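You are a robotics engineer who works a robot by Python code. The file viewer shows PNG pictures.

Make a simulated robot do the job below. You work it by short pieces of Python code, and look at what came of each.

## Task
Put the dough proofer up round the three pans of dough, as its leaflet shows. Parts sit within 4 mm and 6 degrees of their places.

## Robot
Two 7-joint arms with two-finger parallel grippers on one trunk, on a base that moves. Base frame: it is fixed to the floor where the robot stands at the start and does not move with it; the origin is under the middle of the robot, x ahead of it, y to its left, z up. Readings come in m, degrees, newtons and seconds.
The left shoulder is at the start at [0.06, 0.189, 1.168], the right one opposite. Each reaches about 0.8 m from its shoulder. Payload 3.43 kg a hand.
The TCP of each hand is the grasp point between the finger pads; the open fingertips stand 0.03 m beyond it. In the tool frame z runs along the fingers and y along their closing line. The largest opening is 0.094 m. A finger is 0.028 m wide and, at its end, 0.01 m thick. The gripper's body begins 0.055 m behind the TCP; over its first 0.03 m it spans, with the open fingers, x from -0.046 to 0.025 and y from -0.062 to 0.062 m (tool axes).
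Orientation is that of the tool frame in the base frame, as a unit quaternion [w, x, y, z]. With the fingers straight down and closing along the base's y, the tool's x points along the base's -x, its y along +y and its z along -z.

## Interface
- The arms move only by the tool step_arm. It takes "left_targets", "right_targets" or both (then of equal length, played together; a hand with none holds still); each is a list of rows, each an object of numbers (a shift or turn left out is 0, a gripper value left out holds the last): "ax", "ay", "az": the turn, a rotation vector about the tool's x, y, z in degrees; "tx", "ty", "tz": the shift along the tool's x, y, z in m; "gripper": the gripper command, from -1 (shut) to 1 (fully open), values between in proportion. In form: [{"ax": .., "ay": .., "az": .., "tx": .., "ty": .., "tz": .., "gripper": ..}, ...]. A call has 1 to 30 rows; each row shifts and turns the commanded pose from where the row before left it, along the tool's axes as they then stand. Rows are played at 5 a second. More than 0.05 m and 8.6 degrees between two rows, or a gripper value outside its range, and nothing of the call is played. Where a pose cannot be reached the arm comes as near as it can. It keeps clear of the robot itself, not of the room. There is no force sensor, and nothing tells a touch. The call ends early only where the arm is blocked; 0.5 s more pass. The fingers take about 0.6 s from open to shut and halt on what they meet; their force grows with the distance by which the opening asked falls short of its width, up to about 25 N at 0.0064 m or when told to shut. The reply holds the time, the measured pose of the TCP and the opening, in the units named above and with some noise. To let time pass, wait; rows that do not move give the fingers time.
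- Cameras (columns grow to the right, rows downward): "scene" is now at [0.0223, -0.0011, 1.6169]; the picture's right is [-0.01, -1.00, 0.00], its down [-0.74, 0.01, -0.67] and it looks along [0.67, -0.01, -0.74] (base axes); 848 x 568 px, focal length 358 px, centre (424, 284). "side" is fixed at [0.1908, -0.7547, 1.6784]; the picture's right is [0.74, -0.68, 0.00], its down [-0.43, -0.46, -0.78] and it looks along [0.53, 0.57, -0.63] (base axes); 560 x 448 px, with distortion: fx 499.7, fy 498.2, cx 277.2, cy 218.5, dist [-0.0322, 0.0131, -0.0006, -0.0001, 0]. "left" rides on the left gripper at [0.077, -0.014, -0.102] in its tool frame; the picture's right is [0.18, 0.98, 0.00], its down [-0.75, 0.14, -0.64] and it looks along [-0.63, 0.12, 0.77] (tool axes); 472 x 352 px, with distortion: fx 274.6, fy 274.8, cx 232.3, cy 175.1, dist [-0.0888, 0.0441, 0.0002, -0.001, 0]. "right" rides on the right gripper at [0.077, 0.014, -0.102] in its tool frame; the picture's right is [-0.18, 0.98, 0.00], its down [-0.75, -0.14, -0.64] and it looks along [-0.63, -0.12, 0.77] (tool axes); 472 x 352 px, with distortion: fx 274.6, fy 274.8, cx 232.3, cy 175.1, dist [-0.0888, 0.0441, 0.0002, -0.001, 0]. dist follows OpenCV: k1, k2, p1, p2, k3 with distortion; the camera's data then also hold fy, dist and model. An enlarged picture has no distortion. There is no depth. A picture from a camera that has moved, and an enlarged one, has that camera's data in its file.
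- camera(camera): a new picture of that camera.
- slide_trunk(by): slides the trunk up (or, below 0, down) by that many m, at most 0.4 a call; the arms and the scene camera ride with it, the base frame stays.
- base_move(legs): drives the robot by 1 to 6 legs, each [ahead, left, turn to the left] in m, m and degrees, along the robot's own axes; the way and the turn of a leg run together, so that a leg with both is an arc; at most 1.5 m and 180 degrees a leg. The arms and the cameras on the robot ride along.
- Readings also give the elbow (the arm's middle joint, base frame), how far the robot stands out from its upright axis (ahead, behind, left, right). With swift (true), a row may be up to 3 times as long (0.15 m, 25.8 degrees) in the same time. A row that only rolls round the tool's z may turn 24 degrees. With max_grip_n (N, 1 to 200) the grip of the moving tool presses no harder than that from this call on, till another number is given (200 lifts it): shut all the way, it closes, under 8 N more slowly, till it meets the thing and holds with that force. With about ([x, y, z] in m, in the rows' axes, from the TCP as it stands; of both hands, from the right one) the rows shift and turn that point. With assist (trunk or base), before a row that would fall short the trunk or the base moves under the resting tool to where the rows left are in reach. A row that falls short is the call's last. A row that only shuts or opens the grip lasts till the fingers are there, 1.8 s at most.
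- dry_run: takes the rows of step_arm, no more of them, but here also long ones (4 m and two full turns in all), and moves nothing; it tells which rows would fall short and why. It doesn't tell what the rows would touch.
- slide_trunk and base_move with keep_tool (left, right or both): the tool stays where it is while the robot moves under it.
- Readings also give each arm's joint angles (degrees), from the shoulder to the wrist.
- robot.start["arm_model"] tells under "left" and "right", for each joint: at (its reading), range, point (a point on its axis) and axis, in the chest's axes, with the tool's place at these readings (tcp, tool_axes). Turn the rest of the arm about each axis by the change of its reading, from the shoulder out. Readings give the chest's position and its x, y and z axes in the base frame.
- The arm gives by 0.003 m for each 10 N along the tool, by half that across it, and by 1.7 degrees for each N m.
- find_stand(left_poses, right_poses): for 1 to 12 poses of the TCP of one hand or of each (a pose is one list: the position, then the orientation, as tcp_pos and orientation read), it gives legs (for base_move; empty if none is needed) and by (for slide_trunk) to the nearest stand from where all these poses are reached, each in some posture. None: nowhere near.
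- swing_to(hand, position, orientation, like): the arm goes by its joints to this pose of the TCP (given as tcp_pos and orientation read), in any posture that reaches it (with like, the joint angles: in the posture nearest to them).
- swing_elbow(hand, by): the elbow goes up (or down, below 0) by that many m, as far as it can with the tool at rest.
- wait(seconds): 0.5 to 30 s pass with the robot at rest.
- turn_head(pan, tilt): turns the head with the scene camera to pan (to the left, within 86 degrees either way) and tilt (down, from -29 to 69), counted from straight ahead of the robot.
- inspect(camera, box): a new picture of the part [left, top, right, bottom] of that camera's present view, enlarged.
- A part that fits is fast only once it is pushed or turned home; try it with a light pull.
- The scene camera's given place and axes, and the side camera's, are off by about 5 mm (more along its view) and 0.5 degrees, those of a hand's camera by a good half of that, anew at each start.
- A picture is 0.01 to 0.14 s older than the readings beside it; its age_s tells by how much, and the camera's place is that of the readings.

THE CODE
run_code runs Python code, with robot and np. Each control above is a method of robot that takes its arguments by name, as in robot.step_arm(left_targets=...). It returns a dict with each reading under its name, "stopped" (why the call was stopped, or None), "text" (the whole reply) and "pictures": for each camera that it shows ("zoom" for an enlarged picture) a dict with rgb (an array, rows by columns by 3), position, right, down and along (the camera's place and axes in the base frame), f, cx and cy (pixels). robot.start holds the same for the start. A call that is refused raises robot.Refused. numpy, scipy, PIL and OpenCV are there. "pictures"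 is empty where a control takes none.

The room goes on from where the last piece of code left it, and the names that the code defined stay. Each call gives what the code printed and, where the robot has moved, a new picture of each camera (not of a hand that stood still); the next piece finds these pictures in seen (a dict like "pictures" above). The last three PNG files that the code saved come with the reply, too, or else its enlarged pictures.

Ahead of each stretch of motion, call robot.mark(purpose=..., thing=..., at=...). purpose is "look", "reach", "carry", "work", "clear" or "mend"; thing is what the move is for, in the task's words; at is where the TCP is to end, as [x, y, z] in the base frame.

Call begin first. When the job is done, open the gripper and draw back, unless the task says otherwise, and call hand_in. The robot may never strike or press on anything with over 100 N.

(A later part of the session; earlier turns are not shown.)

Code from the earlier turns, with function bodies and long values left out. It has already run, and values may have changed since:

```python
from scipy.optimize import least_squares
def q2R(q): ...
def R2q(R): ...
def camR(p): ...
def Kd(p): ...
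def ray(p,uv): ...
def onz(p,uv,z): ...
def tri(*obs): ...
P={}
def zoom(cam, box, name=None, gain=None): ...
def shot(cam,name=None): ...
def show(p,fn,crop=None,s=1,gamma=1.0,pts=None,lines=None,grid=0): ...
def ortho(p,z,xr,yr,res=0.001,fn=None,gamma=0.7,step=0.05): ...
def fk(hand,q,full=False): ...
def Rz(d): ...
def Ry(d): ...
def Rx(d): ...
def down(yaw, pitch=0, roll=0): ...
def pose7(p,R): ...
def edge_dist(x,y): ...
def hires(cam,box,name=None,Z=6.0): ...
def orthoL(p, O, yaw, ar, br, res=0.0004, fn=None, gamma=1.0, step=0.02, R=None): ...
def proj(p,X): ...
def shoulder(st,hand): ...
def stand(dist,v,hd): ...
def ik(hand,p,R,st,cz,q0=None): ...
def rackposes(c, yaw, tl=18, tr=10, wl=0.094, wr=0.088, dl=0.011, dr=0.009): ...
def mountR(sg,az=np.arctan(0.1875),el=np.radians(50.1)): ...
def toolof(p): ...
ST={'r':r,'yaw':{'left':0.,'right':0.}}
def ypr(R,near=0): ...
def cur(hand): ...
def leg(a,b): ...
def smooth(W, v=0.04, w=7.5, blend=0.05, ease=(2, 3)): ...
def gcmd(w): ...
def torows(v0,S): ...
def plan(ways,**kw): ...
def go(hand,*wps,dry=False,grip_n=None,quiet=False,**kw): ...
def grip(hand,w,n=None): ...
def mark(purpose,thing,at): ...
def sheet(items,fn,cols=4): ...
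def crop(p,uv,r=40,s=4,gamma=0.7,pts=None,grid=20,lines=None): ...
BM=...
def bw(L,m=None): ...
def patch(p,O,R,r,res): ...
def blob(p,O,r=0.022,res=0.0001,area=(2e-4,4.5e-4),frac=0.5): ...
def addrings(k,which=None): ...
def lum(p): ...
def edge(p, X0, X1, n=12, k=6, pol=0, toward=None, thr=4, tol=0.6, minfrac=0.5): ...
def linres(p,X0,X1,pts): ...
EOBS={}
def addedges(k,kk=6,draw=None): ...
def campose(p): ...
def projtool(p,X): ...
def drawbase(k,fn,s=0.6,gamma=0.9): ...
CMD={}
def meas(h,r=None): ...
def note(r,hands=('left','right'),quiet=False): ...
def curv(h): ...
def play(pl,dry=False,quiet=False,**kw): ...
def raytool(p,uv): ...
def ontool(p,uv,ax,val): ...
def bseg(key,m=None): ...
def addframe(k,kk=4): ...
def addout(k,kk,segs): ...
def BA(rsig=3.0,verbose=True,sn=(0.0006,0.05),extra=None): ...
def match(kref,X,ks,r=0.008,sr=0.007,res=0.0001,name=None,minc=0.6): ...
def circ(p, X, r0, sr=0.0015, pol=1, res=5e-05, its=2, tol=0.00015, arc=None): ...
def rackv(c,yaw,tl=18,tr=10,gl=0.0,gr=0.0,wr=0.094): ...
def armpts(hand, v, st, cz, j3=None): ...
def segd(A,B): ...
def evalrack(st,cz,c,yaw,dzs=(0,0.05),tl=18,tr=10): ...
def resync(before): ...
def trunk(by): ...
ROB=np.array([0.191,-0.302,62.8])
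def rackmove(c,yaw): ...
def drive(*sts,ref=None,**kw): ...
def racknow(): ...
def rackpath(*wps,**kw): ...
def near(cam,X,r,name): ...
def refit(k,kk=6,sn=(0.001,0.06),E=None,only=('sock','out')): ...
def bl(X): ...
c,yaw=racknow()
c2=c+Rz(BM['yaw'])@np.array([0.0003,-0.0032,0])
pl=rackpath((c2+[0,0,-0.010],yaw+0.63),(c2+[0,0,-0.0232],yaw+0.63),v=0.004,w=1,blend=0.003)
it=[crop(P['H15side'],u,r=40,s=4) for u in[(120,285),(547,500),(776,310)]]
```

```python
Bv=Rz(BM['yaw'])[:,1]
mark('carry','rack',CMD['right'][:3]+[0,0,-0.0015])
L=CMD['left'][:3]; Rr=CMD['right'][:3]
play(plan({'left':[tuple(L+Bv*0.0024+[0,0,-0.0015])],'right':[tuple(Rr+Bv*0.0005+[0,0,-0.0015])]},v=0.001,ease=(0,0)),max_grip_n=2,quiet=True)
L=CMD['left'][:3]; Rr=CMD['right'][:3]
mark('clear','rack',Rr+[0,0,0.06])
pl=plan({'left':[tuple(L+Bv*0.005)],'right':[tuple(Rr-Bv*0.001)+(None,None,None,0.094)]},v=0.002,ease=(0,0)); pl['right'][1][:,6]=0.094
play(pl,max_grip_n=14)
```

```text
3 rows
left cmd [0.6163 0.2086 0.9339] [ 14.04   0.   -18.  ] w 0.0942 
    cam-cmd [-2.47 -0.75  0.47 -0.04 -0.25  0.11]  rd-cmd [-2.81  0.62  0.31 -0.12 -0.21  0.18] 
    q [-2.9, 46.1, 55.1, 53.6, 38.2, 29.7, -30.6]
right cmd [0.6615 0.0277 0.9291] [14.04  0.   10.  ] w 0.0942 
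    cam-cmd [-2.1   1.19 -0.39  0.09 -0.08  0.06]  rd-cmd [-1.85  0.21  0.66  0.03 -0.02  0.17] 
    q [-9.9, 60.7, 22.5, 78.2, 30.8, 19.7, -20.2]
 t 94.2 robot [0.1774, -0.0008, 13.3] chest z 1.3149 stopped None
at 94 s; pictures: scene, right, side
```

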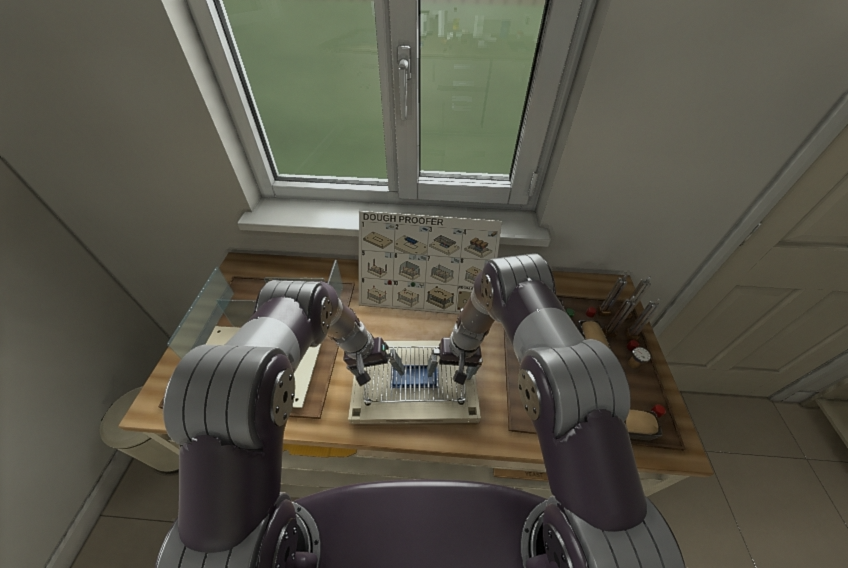

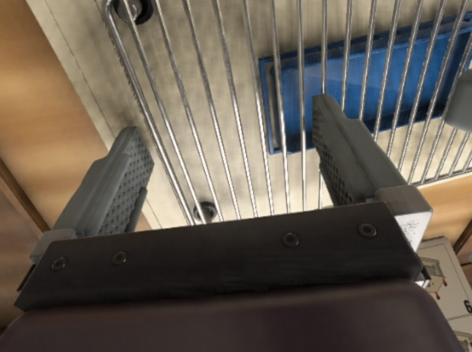

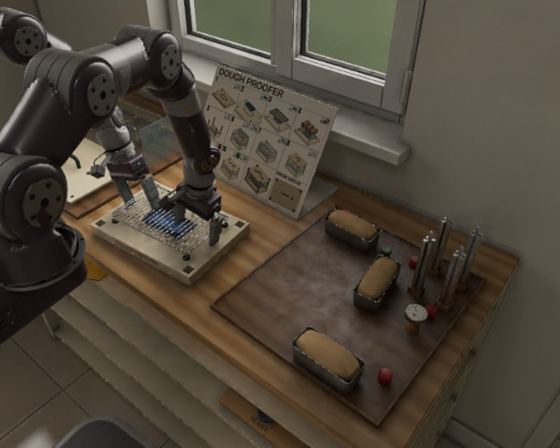

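```python
hires('scene',[352,205,508,320],'H16leaf')
for h in CMD:
    a,b=meas(h); print(h,((a+b)/2-CMD[h])[:3])
show(P['H16leaf'],'o1.png',s=1.4,gamma=0.8,grid=100)
show(P['H0scene'],'o2.png',crop=(1300,100,1520,320),s=5,gamma=0.7,grid=20)
```

```text
left [-0.0026 -0.0001  0.0004]
right [-0.002   0.0007  0.0001]
at 94 s; pictures: o1.png, o2.png
```

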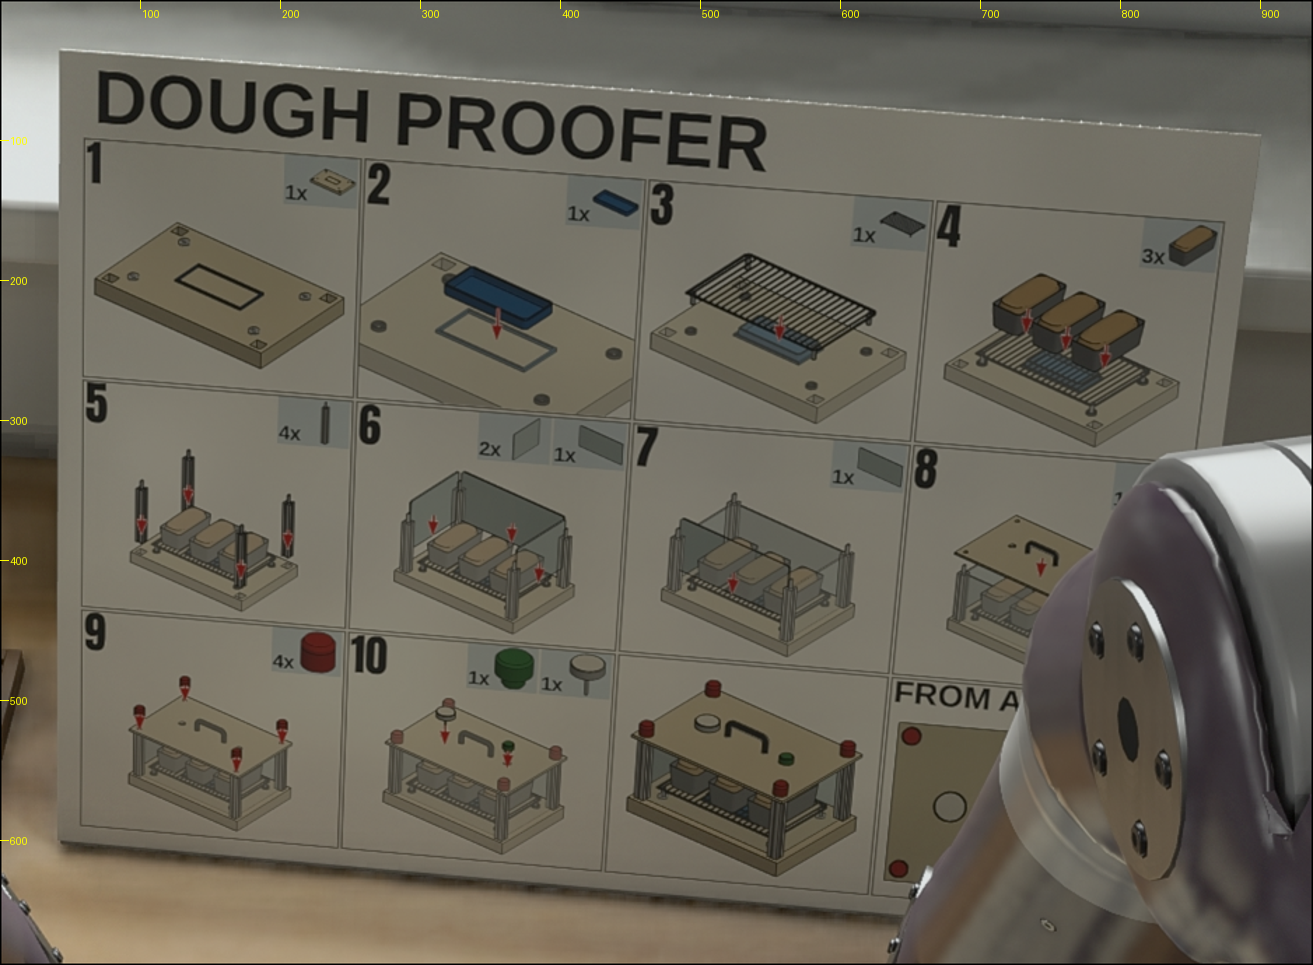

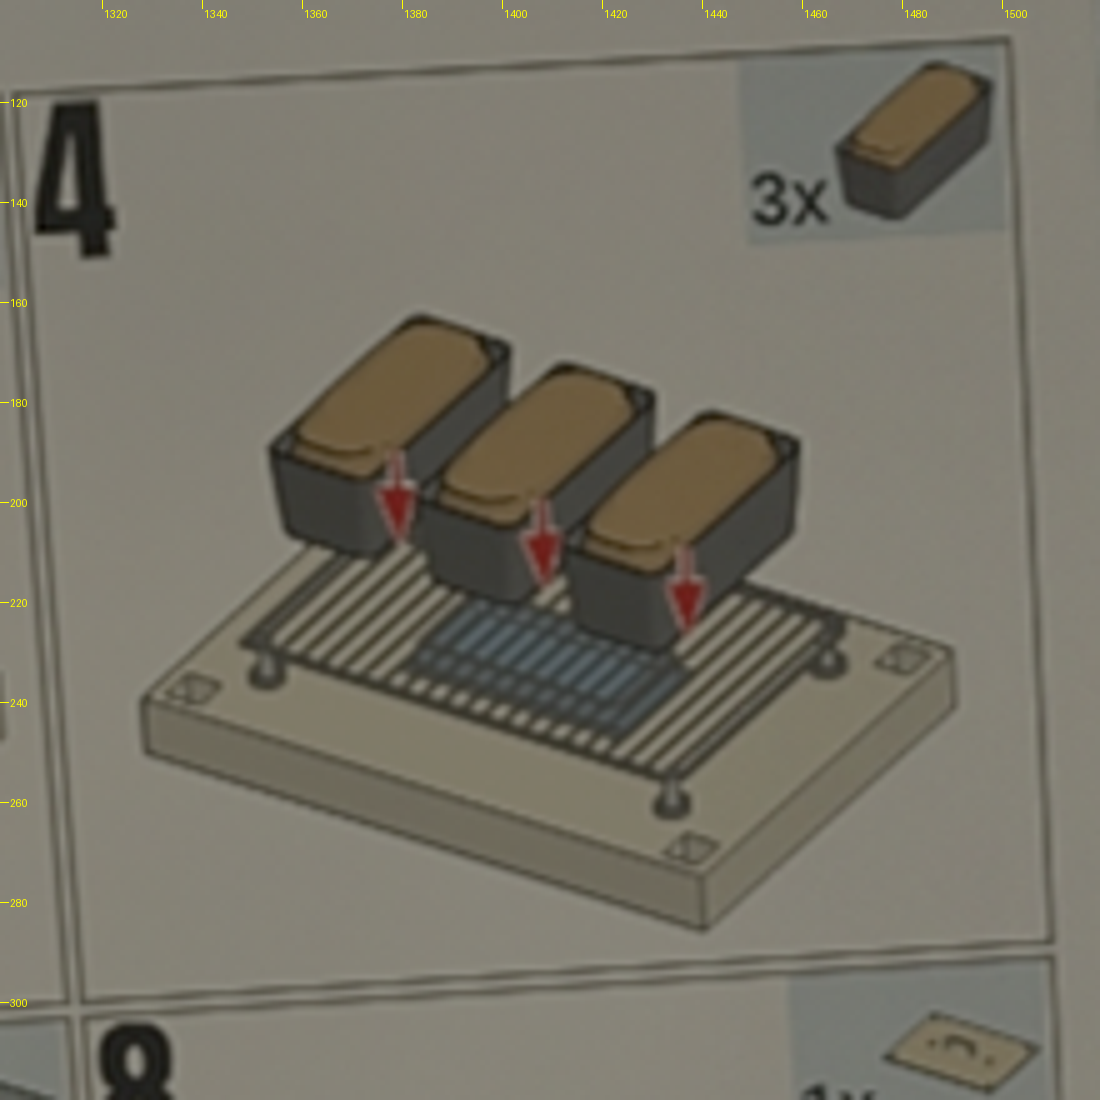

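```python
refit('H15scene'); P['H16leaf']['dn']=P['H15scene']['dn']
cs=[]
for u,w,x in[((648,86),(60/1.4,49/1.4),(1183,94)),((1517,41),(1261/1.4,135/1.4),(1897,352)),((1543,643),None,(1652,1014)),(None,(58/1.4,842/1.4),(1013,681))]:
    obs=[(P[k],q) for k,q in(('H0scene',u),('H16leaf',w),('H0side',x)) if q is not None]; X,e=tri(*obs); cs.append(X); print(X,e)
cs=np.array(cs); LO=cs.mean(0); n=np.linalg.svd(cs-LO)[2][2]; n*=np.sign(n[2])
lb=(cs[0]-cs[1]+cs[3]-cs[2]); lb-=n*(lb@n); lb/=np.linalg.norm(lb); la=np.cross(lb,n); LR=np.array([la,lb,n]).T; print(LR)
I1=orthoL(P['H16leaf'],LO,0,(0.005,0.125),(-0.21,-0.09),0.00015,None,gamma=0.7,step=0,R=LR)
I2=orthoL(P['H0side'],LO,0,(0.005,0.125),(-0.21,-0.09),0.00015,None,gamma=0.6,step=0,R=LR)
I1.save('o1.png'); I2.save('o2.png')
orthoL(P['H16leaf'],LO,0,(-0.065,0.035),(-0.11,0.11),0.00016,'o3.png',gamma=0.7,step=0,R=LR)
```

```text
H15scene 15 edges; dn [-0.15 -0.17  0.16] [-0.03   0.022 -0.002] med px 0.19
[1.0027 0.3758 1.115 ] [0.0007 0.0011 0.0014]
[ 1.0534 -0.0398  1.1143] [0.0003 0.0003 0.0001]
[ 0.9042 -0.0568  0.8533] [0.0004 0.0004]
[0.858  0.3618 0.8484] [0.0013 0.0013]
[[ 0.4848 -0.1153 -0.867 ]
 [ 0.0607  0.9933 -0.0982]
 [ 0.8725 -0.005   0.4886]]
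at 94 s; pictures: o1.png, o2.png, o3.png
```

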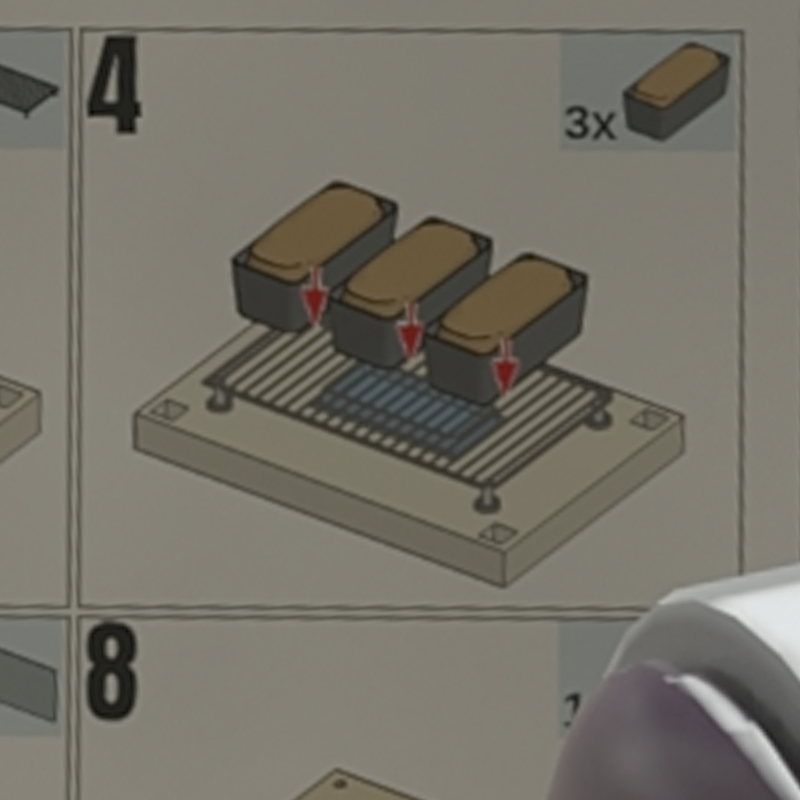

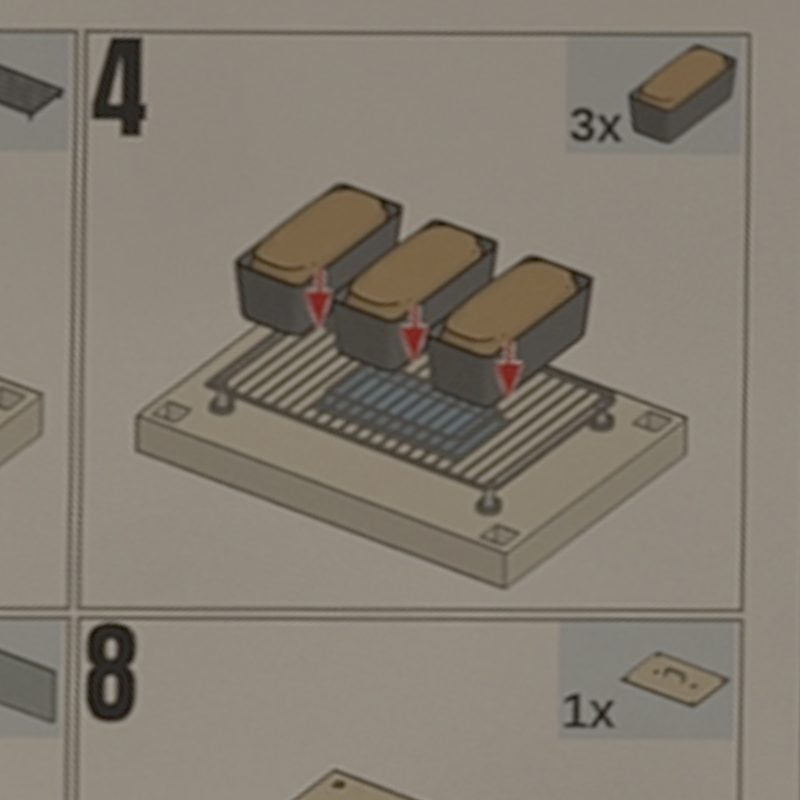

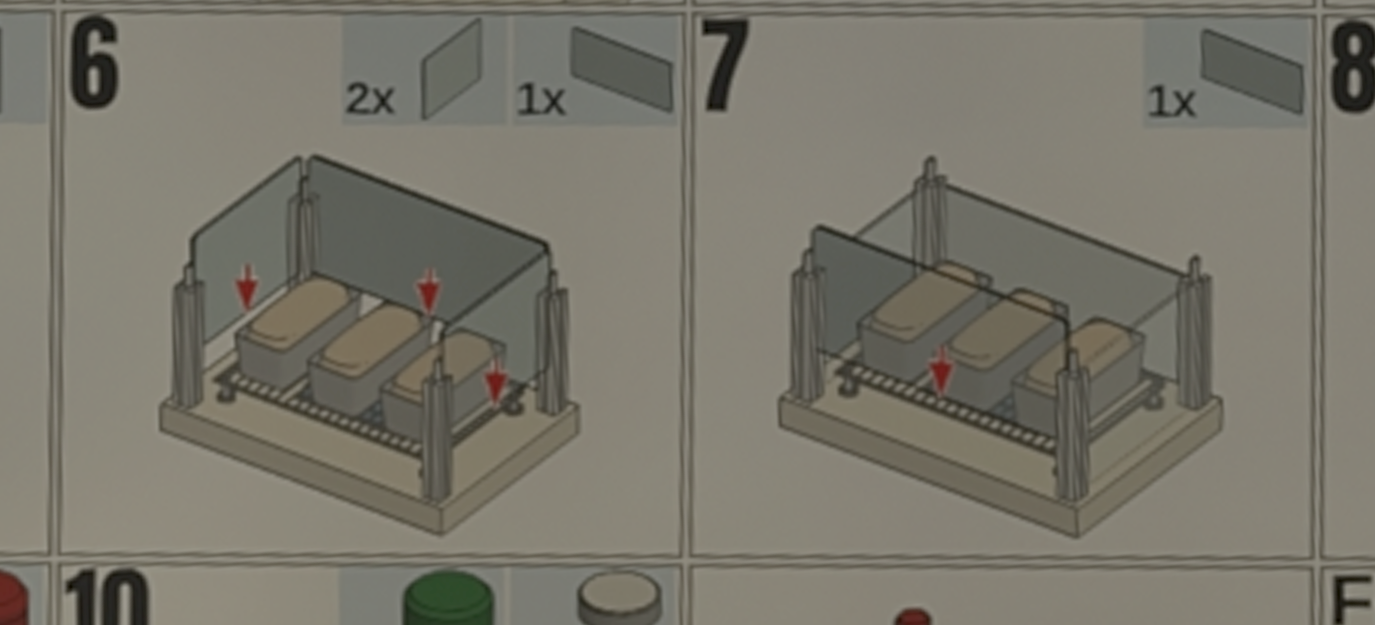

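```python
for h in CMD:
    a,b=meas(h); CMD[h][:3]=((a+b)/2)[:3]
def rob(x,y): return (np.array([ROB[0],ROB[1],0])+Rz(ROB[2])@np.array([x,y,0]))[:2]
I=orthoL(P['H3sideb'],(0.632,-0.417,0.905),6,(-0.05,0.05),(-0.08,0.08),0.00016,'o1.png',gamma=0.7,step=0.01)
P1=np.array([0.632,-0.417])
Lh=rob(0.36,0.22); L=CMD['left']; Rr=CMD['right']
upL=L[:3]-down(*L[3:6])[:,2]*0.05; upR=Rr[:3]-down(*Rr[3:6])[:,2]*0.05
mark('clear','rack',upR)
play(plan({'left':[tuple(upL)],'right':[tuple(upR)]},v=0.025,ease=(2,0)),quiet=True)
ways={'left':[(0.56,0.27,1.12,13.3,0,-6),(Lh[0],Lh[1],1.25,13.3,0,0)],'right':[(0.66,-0.2,1.02,-35,0,4),(P1[0],P1[1],0.975,-84,0,0,0.08)]}
pl=plan(ways,blend=0.15,ease=(1,3)); r=play(pl,dry=True)
if 'every row' in r['text']:
    mark('reach','pan of dough',(P1[0],P1[1],0.913)); play(pl)
    hires('right',[60,0,400,230],'H17right')
    orthoL(P['H17right'],(0.632,-0.417,0.905),6,(-0.05,0.05),(-0.08,0.08),0.00016,'o2.png',gamma=0.7,step=0.01)
    near('scene',bw([[a*0.12,b*0.17,z] for a in(-1,1) for b in(-1,1) for z in(0,0.02)]),5,'H17scene'); show(P['H17scene'],'o3.png',s=1.2)
```

```text
16 rows; dry: every row is in reach
16 rows
left cmd [0.4808 0.2897 1.25  ] [13.3  0.   0. ] w 0.0942 
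    cam-cmd [1.9  1.64 0.08 0.18 0.05 0.09]  rd-cmd [ 0.53  0.52 -0.2   0.25 -0.    0.  ] 
    q [5.1, -11.1, 37.8, 103.0, 0.0, 50.2, -4.9]
right cmd [ 0.632 -0.417  0.975] [-84.   0.   0.] w 0.0802 
    cam-cmd [ 0.72 -0.06 -1.79  0.22 -0.1  -0.16]  rd-cmd [ 2.6   0.    0.3   0.16 -0.09 -0.08] 
    q [48.1, 55.1, 20.1, 82.1, 0.0, 22.8, 48.9]
 t 99.9 robot [0.1774, -0.0008, 13.3] chest z 1.3193 stopped None
at 100 s; pictures: scene, right, left, side, o1.png, o2.png, o3.png
```

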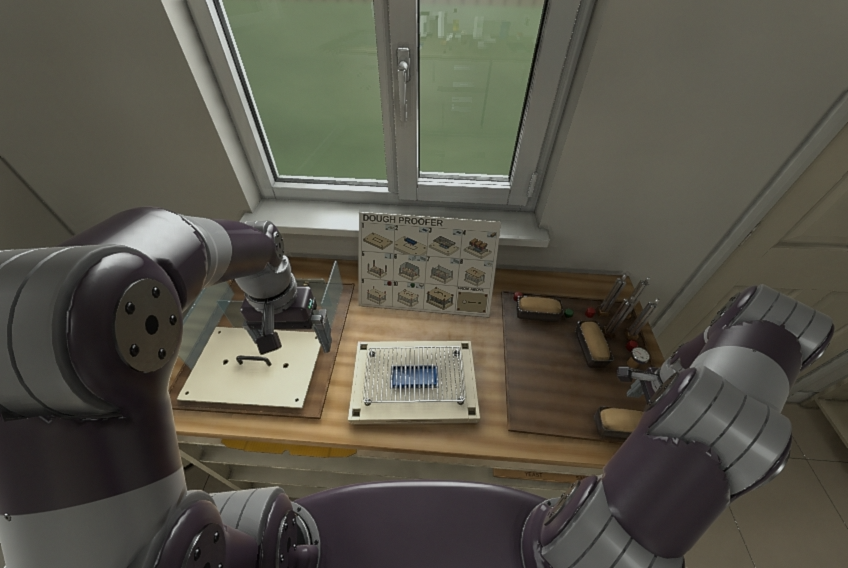

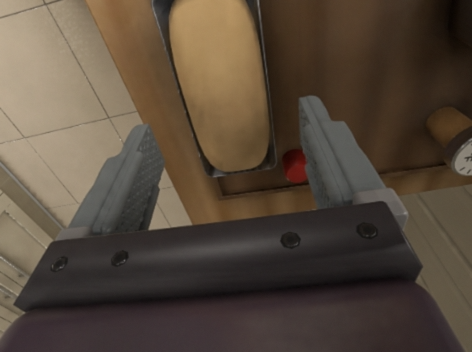

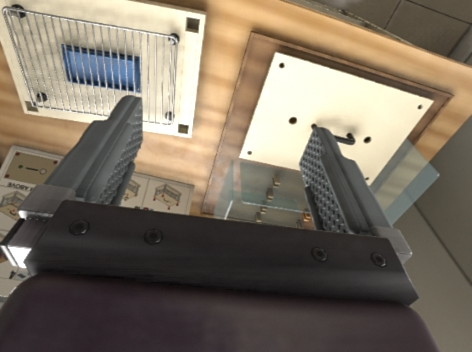

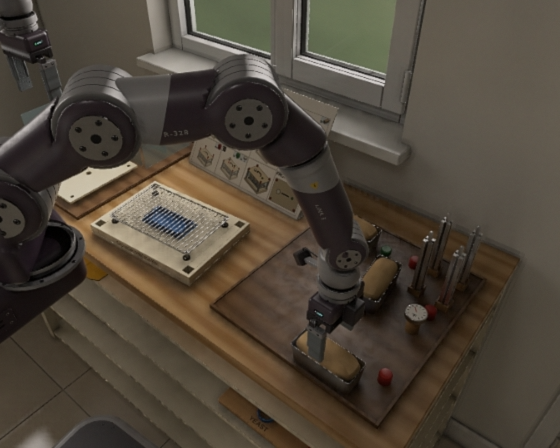

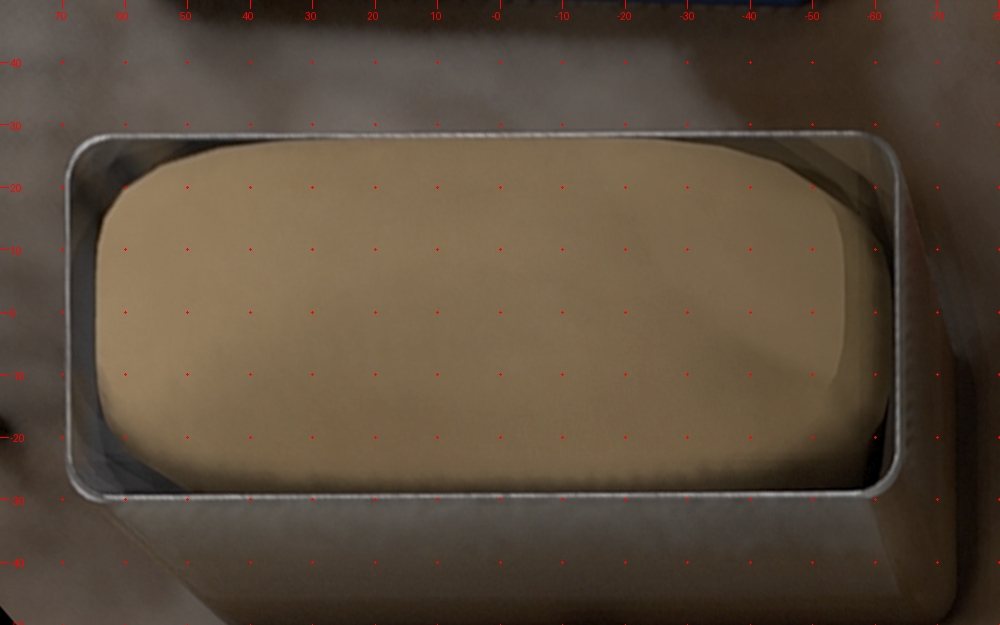

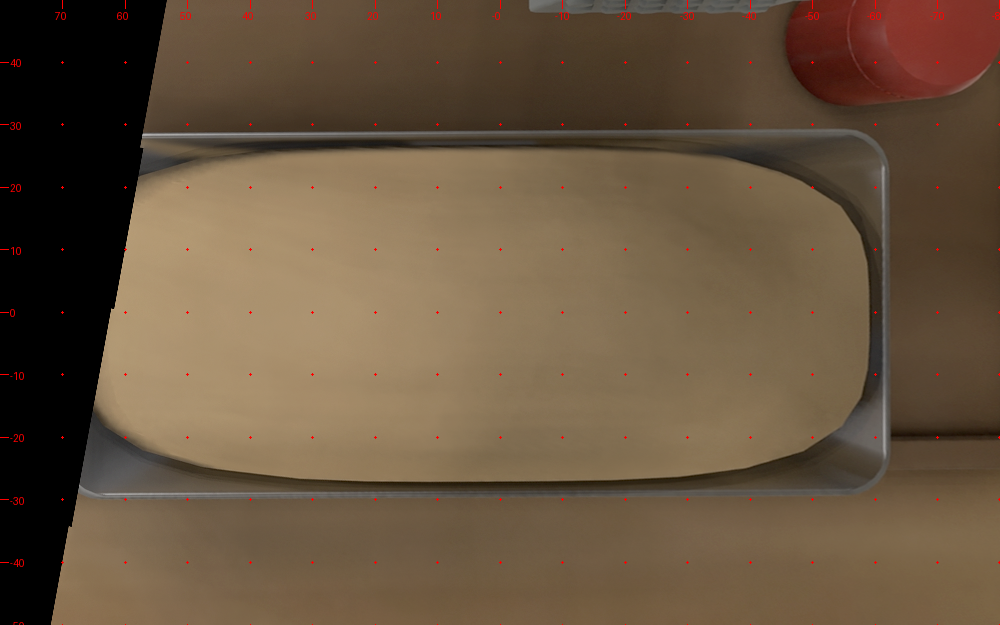

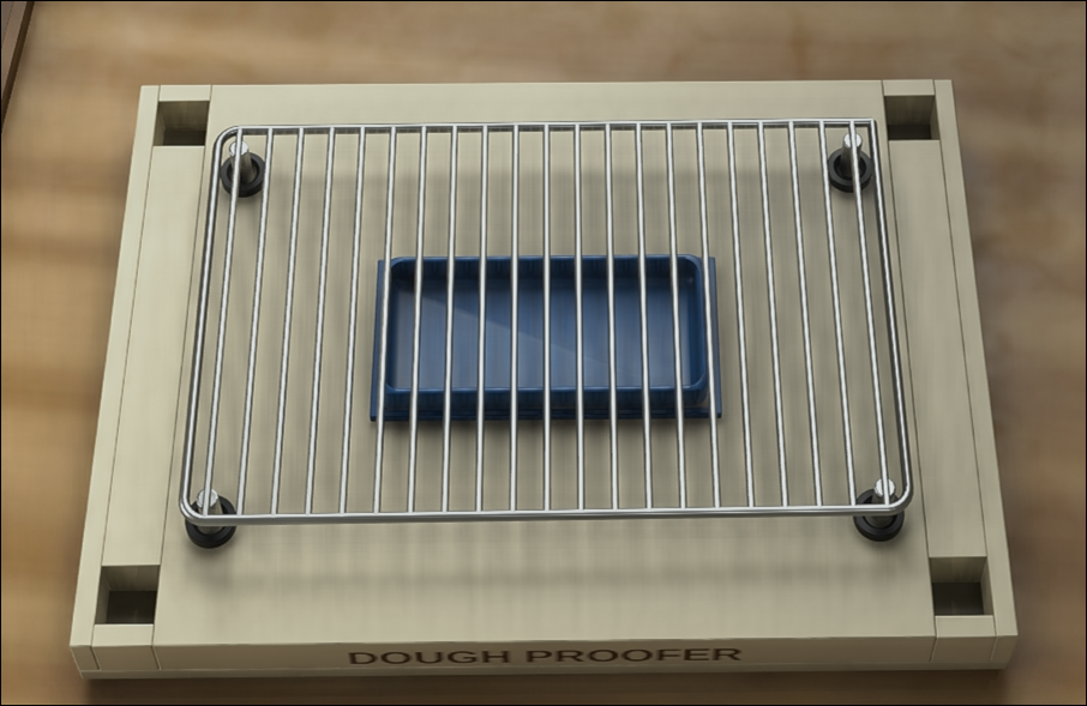

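```python
hires('left',[0,0,472,230],'H17left'); near('side',bw([[a*0.12,b*0.17,z] for a in(-1,1) for b in(-1,1) for z in(0,0.02)]),5,'H17side'); hires('scene',[160,250,365,425],'H17sceneL'); hires('scene',[495,265,670,375],'H17sceneR')
refit('H17scene'); refit('H17side')
X,e=tri((P['H17scene'],(875/1.2,121/1.2)),(P['H17side'],proj(P['H17side'],bw([0.0775,-0.1255,0.022]))[0])); 
it=[orthoL(P[k],bw([a*0.07,b*0.118,0.022]),BM['yaw'],(-0.02,0.02),(-0.02,0.02),0.00012,None,gamma=0.8,step=0.005) for k in('H17scene','H17side') for a,b in[(-1,1),(-1,-1),(1,-1),(1,1)]]
sheet(it,'o1.png',4)
G=P1+Rz(6)[:2,:2]@np.array([-0.0003,0.0033])-[0.0012,0]
def blocked(h,tol=0.0025):
    a,b=meas(h); d=(a[2]+b[2])/2-CMD[h][2]
    if abs(d)>tol: print('BLOCKED by',round(d*1000,1))
    return abs(d)>tol
mark('reach','pan of dough',(G[0],G[1],0.9135))
go('right',(G[0],G[1],0.95,-83.9),(G[0],G[1],0.9135),v=0.02,blend=0.01)
if not blocked('right'):
    grip('right',0,n=25)
    hires('right',[100,0,360,230],'H18right'); t,R=cur('right')
    orthoL(P['H18right'],(t[0],t[1],0.905),6,(-0.05,0.05),(-0.08,0.08),0.00016,'o2.png',gamma=0.7,step=0.01)
```

```text
H17scene 28 edges; dn [0.13 0.08 0.31] [-0.047  0.037 -0.012] med px 0.14
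H17side 27 edges; dn [-0.11  0.24  0.07] [-0.007 -0.    -0.009] med px 0.14
6 rows
right cmd [ 0.6302 -0.4137  0.9135] [-83.9   0.    0. ] w 0.0802 
    cam-cmd [ 0.23  1.97  1.17  0.07 -0.16 -0.31]  rd-cmd [ 0.24  0.05  1.6   0.06 -0.17 -0.15] 
    q [47.9, 64.4, 21.0, 75.7, 0.0, 19.0, 49.2]
 t 101.5 robot [0.1774, -0.0008, 13.3] chest z 1.3193 stopped None
right cmd [ 0.6302 -0.4137  0.9135] [-83.9   0.    0. ] w 0.0584 
    cam-cmd [ 0.35  2.07  1.17  0.07 -0.15 -0.29]  rd-cmd [ 0.44  0.05  1.6   0.06 -0.16  0.01] 
    q [47.9, 64.4, 21.0, 75.7, 0.1, 19.0, 49.1]
 t 102.5 robot [0.1774, -0.0008, 13.3] chest z 1.3193 stopped None
at 103 s; pictures: scene, right, side, o1.png, o2.png
```

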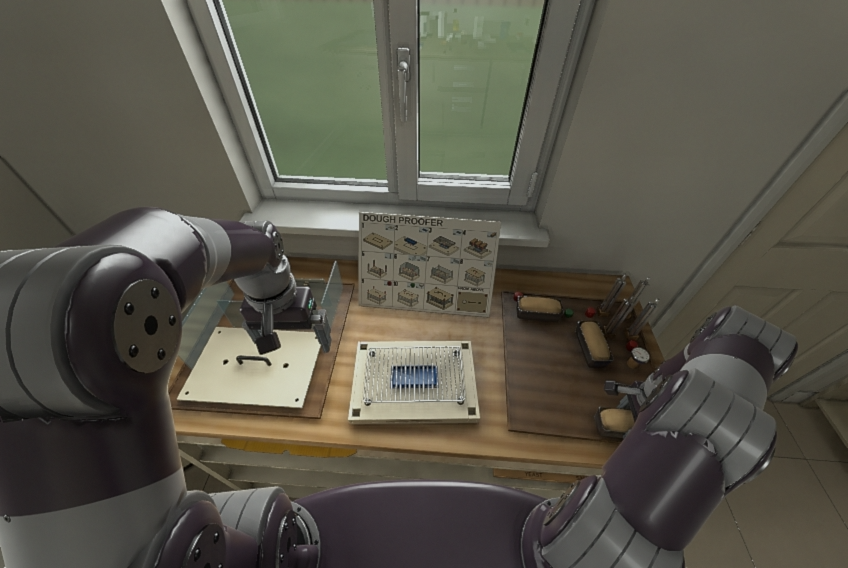

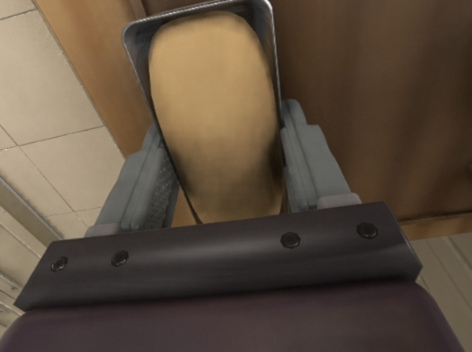

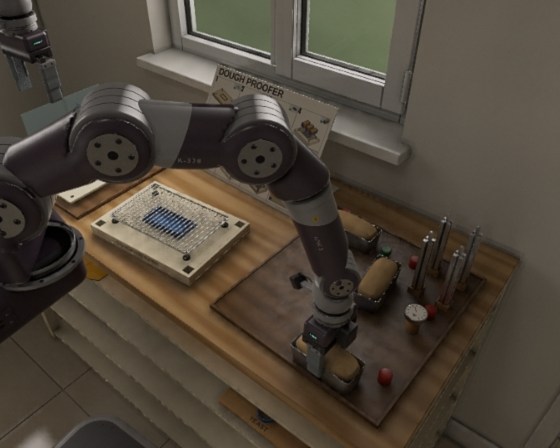

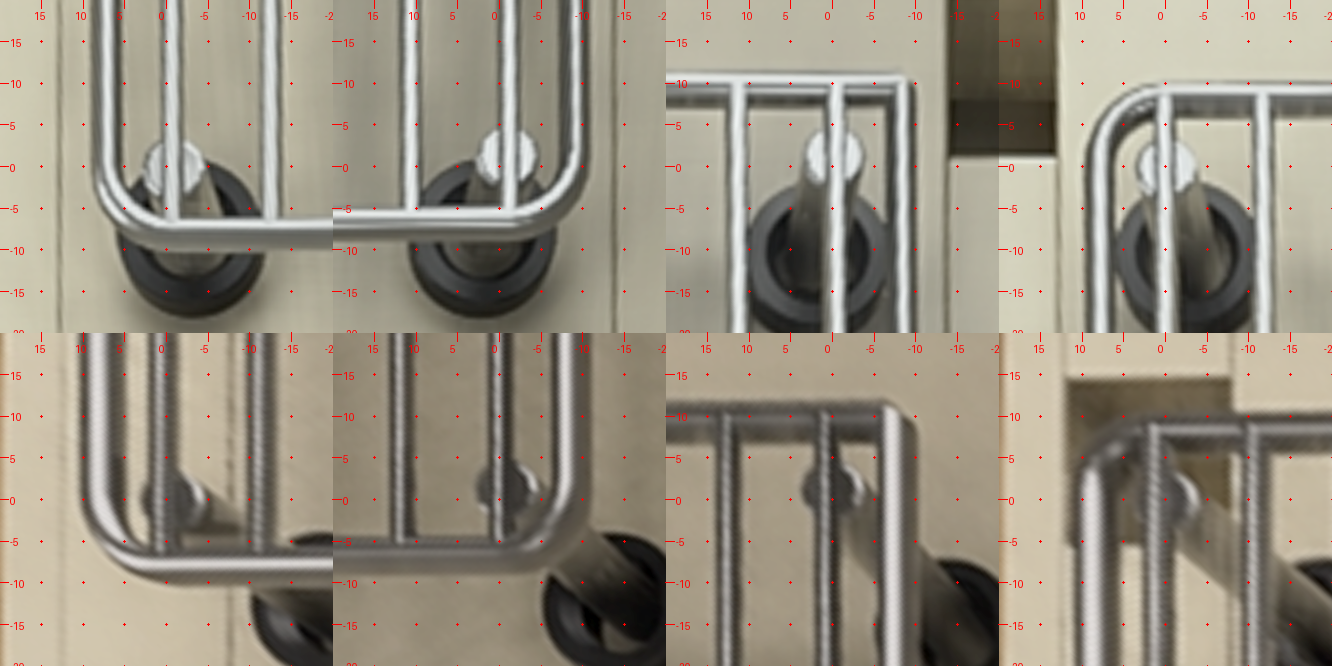

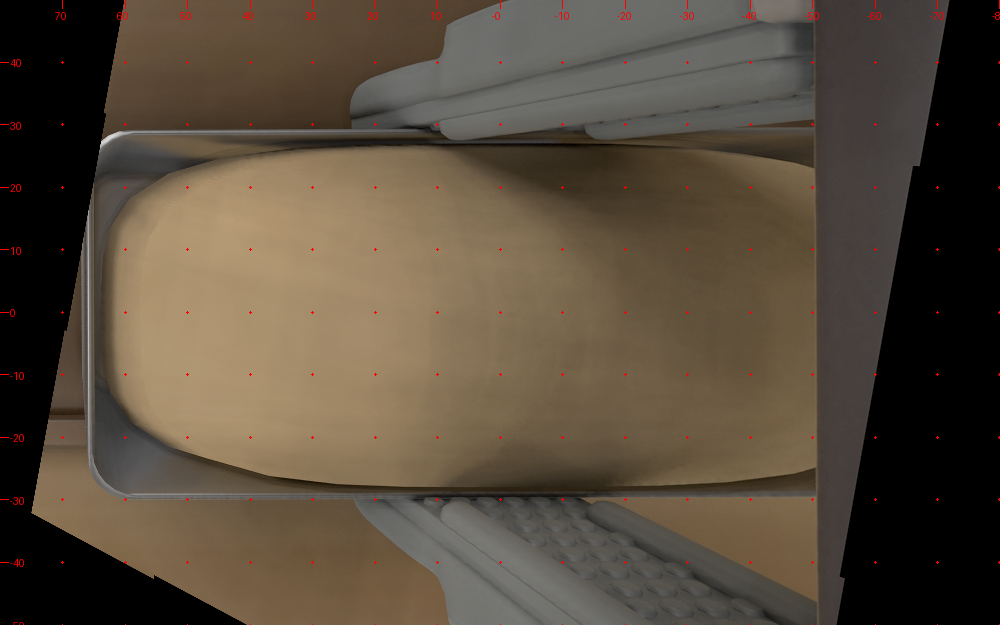

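```python
T=bw([-0.0005,0.084,0]); yw=BM['yaw']
mark('carry','pan of dough',(T[0],T[1],0.965))
way=[(None,None,1.01),(T[0],T[1],1.015,yw),(T[0],T[1],0.974)]
pl=plan({'right':way},v=0.035,blend=[0.045,0.03],ease=(3,4)); r=play(pl,dry=True)
if 'every row' in r['text']:
    play(pl)
    BOX=bw([[a*0.12,b*0.17,z] for a in(-1,1) for b in(-1,1) for z in(0,0.06)])
    near('scene',BOX,5,'H19scene'); near('side',BOX,5,'H19side'); hires('right',[100,0,360,230],'H19right'); refit('H19scene')
    zr=cur('right')[0][2]-0.0097-BM['z']
    it=[orthoL(P[k],bw([0,0.084,zr]),yw,(-0.08,0.08),(-0.05,0.05),0.00022,None,gamma=0.7,step=0.01) for k in('H19scene','H19side','H19right')]
    sheet(it,'o1.png',3)
```

```text
25 rows; dry: every row is in reach
25 rows
right cmd [0.6179 0.2029 0.974 ] [13.41  0.    0.  ] w 0.0584 
    cam-cmd [-0.75 -0.03 -0.52  0.14 -0.01  0.03]  rd-cmd [-2.35 -0.01  0.2   0.14  0.03  0.23] 
    q [-34.8, 67.2, 13.2, 62.0, 0.2, 37.5, 34.4]
 t 108.5 robot [0.1774, -0.0008, 13.3] chest z 1.3188 stopped None
H19scene 9 edges; dn [-0.15 -0.28 -0.2 ] [-0.017  0.015 -0.011] med px 0.09
at 109 s; pictures: scene, right, side, o1.png
```

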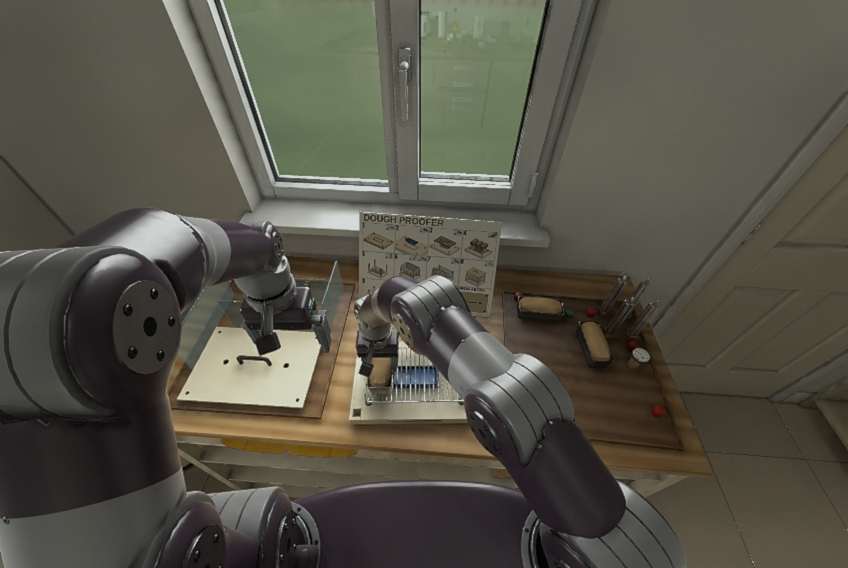

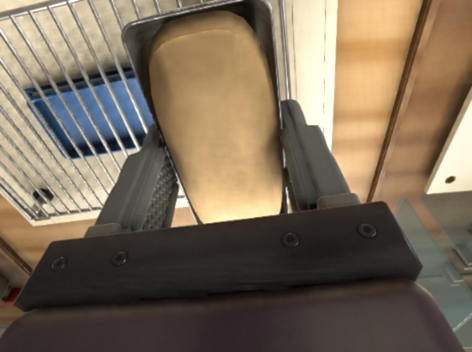

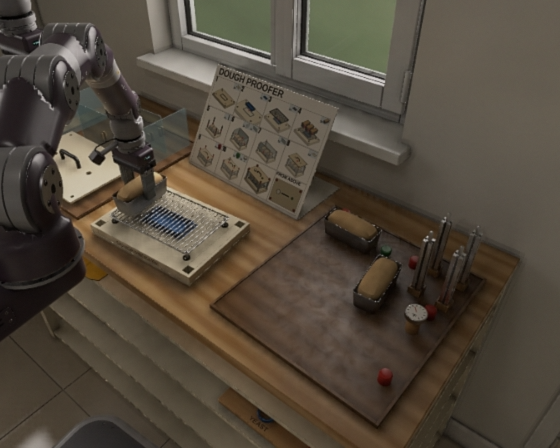

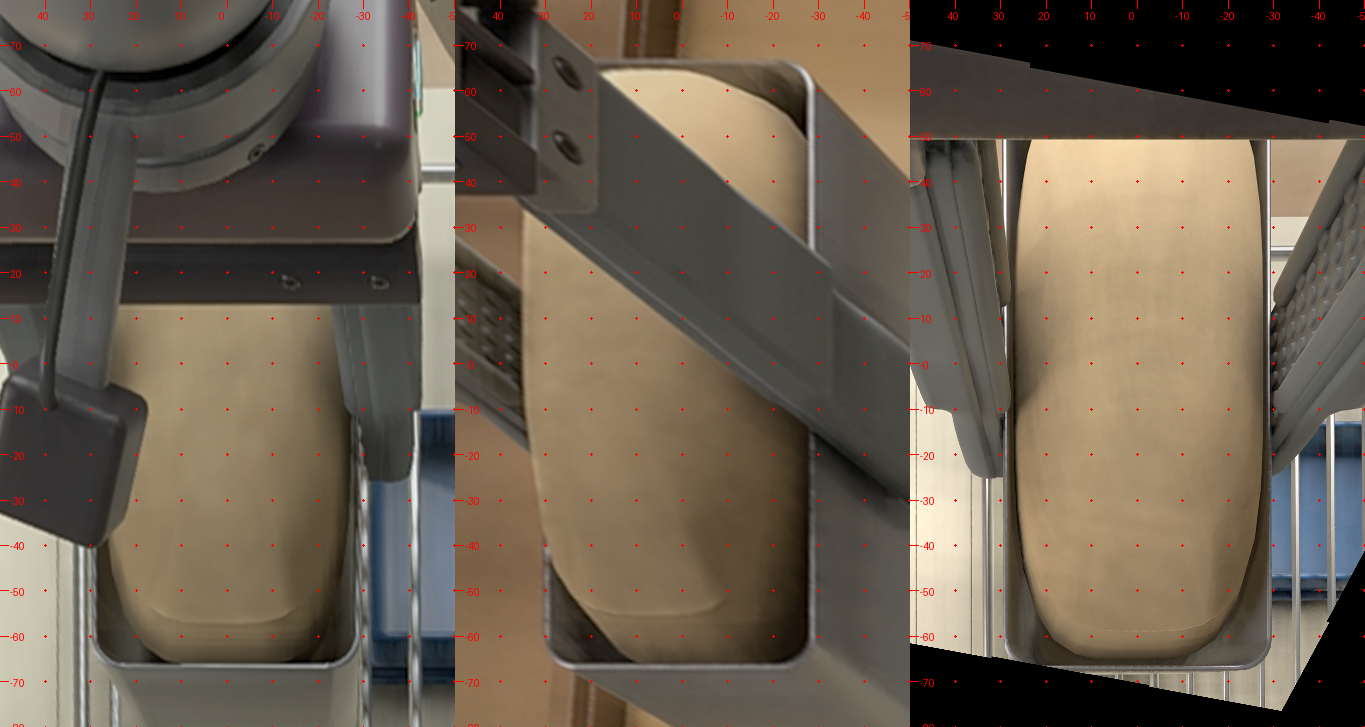

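```python
mark('carry','pan of dough',(T[0],T[1],0.9655))
go('right',(None,None,0.9655),v=0.004,ease=(0,1))
mark('clear','pan of dough',(T[0],T[1],1.03))
grip('right',0.074)
go('right',(None,None,1.03),v=0.03,ease=(1,1),quiet=True)
hires('right',[0,0,472,230],'H20right'); near('scene',BOX,5,'H20scene'); refit('H20scene')
orthoL(P['H20scene'],bw([0,0.084,0.0725]),BM['yaw'],(-0.08,0.08),(-0.05,0.05),0.00022,'o1.png',gamma=0.7,step=0.01)
S2=stand(0.257,-0.325,98.33); print(S2,shoulder(S2,'right'))
a=ROB; l=leg(a,S2); th=np.radians(l[2])
for s in np.linspace(0.1,1,10):
    t=th*s; Vm=np.array([[np.sin(t),-(1-np.cos(t))],[1-np.cos(t),np.sin(t)]])/th; p=np.array(a[:2])+Rz(a[2])[:2,:2]@Vm@np.array(l[:2]); o=np.radians(a[2]-8.33)+t
    print(round(s,1),p,round(edge_dist(*p),3),round(edge_dist(*p)-0.23*abs(np.cos(o))-0.21*abs(np.sin(o)),3))
```

```text
3 rows
right cmd [0.6179 0.2029 0.9655] [13.41  0.    0.  ] w 0.0584 
    cam-cmd [-0.88  0.52 -1.12  0.11 -0.08  0.04]  rd-cmd [-0.25 -0.71  0.3   0.14 -0.09  0.24] 
    q [-34.7, 68.4, 13.2, 61.2, 0.2, 37.1, 34.3]
 t 109.4 robot [0.1774, -0.0008, 13.3] chest z 1.3188 stopped None
right cmd [0.6179 0.2029 0.9655] [13.41  0.    0.  ] w 0.0742 
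    cam-cmd [-0.71  0.64 -0.85  0.11 -0.11 -0.  ]  rd-cmd [-0.15 -0.51  0.6   0.14 -0.1   0.13] 
    q [-34.7, 68.5, 13.1, 61.0, 0.1, 37.3, 34.4]
 t 110.0 robot [0.1774, -0.0008, 13.3] chest z 1.3189 stopped None
H20scene 9 edges; dn [-0.17 -0.35 -0.17] [-0.02   0.014 -0.009] med px 0.14
(np.float64(0.26766651913761347), np.float64(-0.2892738204956332), 98.33) [ 0.4461 -0.2035  0.    ]
0.1 [ 0.1691 -0.0372] 0.318 0.046
0.2 [ 0.162  -0.0688] 0.33 0.038
0.3 [ 0.1596 -0.1011] 0.337 0.032
0.4 [ 0.1621 -0.1335] 0.339 0.028
0.5 [ 0.1693 -0.165 ] 0.336 0.026
0.6 [ 0.1811 -0.1952] 0.329 0.026
0.7 [ 0.1972 -0.2233] 0.317 0.029
0.8 [ 0.2173 -0.2487] 0.301 0.033
0.9 [ 0.241  -0.2709] 0.281 0.039
1.0 [ 0.2677 -0.2893] 0.257 0.047
at 111 s; pictures: scene, right, side, o1.png
```

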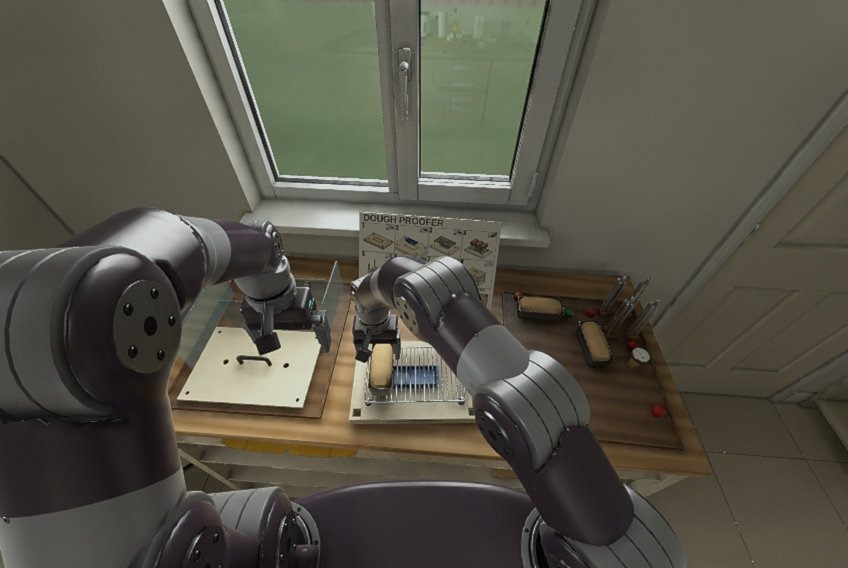

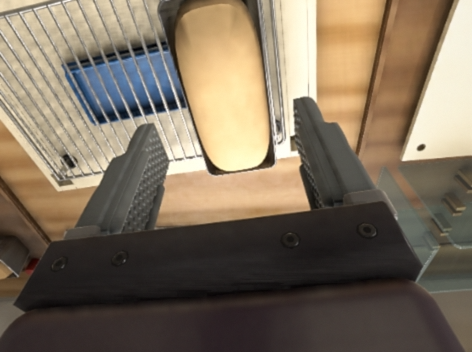

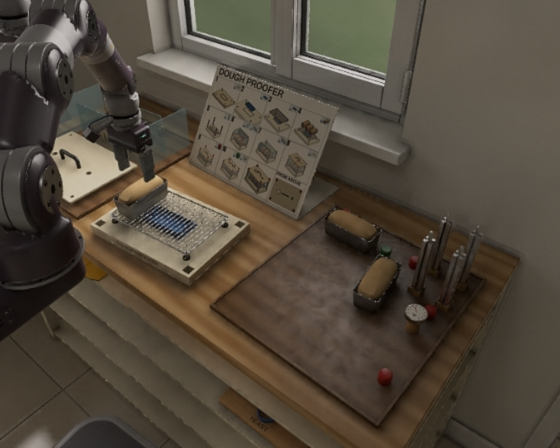

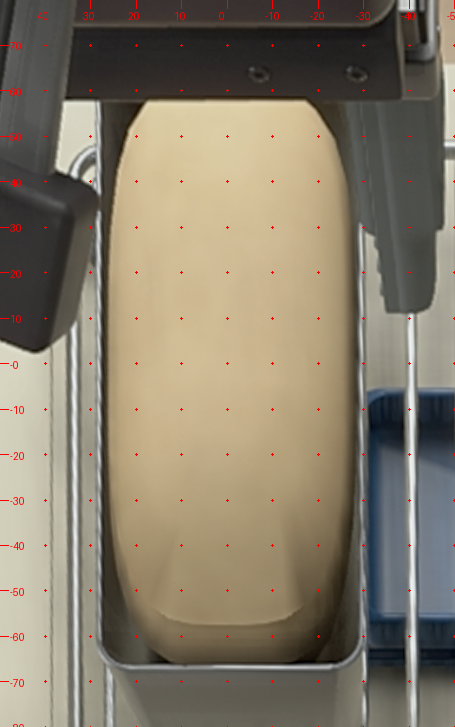

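```python
def drive(*sts,keep=None):
    a=ROB.copy(); h0=a[2]; L=[]
    for b in sts: L.append(leg(a,b)); a=b
    r=robot.base_move(legs=L,**({'keep_tool':keep} if keep else {})); ST['r']=r
    c=r['chest position']; ax=r['chest axes'][0]; hd=np.degrees(np.arctan2(ax[1],ax[0])); hd=sts[-1][2]+(hd-sts[-1][2]+180)%360-180
    for h in CMD:
        if keep not in(h,'both'): CMD[h][3]+=hd-h0
        a,b=meas(h); CMD[h][:3]=(a[:3]+b[:3])/2; CMD[h][3]=(2*a[3]+b[3])/3
    ROB[:]=[c[0],c[1],hd]; note(r)
    print(' ROB',ROB,'edge dist',round(edge_dist(*ROB[:2]),4),'stands out',r['stands out']); return r
P3=np.array([0.9492,-0.2045])
mark('reach','pan of dough',(P3[0],P3[1],0.914))
drive(S2,keep='right')
r=robot.turn_head(pan=-55,tilt=56); print(r['head pan, tilt'])
```

```text
left cmd [0.0005 0.0426 1.25  ] [98.17  0.    0.  ] w 0.0942 
    cam-cmd [-0.21  0.35  0.64 -0.01  0.03  0.13]  rd-cmd [ 0.21 -0.35 -0.64  0.02 -0.    0.  ] 
    q [5.2, -11.3, 37.8, 103.1, 0.0, 50.2, -5.0]
right cmd [0.6188 0.1996 1.0312] [13.44  0.    0.  ] w 0.0742 
    cam-cmd [-0.06  0.28 -0.48  0.    0.02 -0.03]  rd-cmd [ 0.06 -0.28  0.48 -0.    0.01  0.11] 
    q [31.8, 45.4, 22.9, 82.8, 0.1, 28.8, 52.7]
 t 123.5 robot [0.2669, -0.284, 97.9] chest z 1.3187 stopped None
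 ROB [ 0.264  -0.2835 98.0191] edge dist 0.2599 stands out [0.486, 0.265, 0.277, 0.471]
[-54.9, 56.0]
at 125 s; pictures: scene, right, left, side
```

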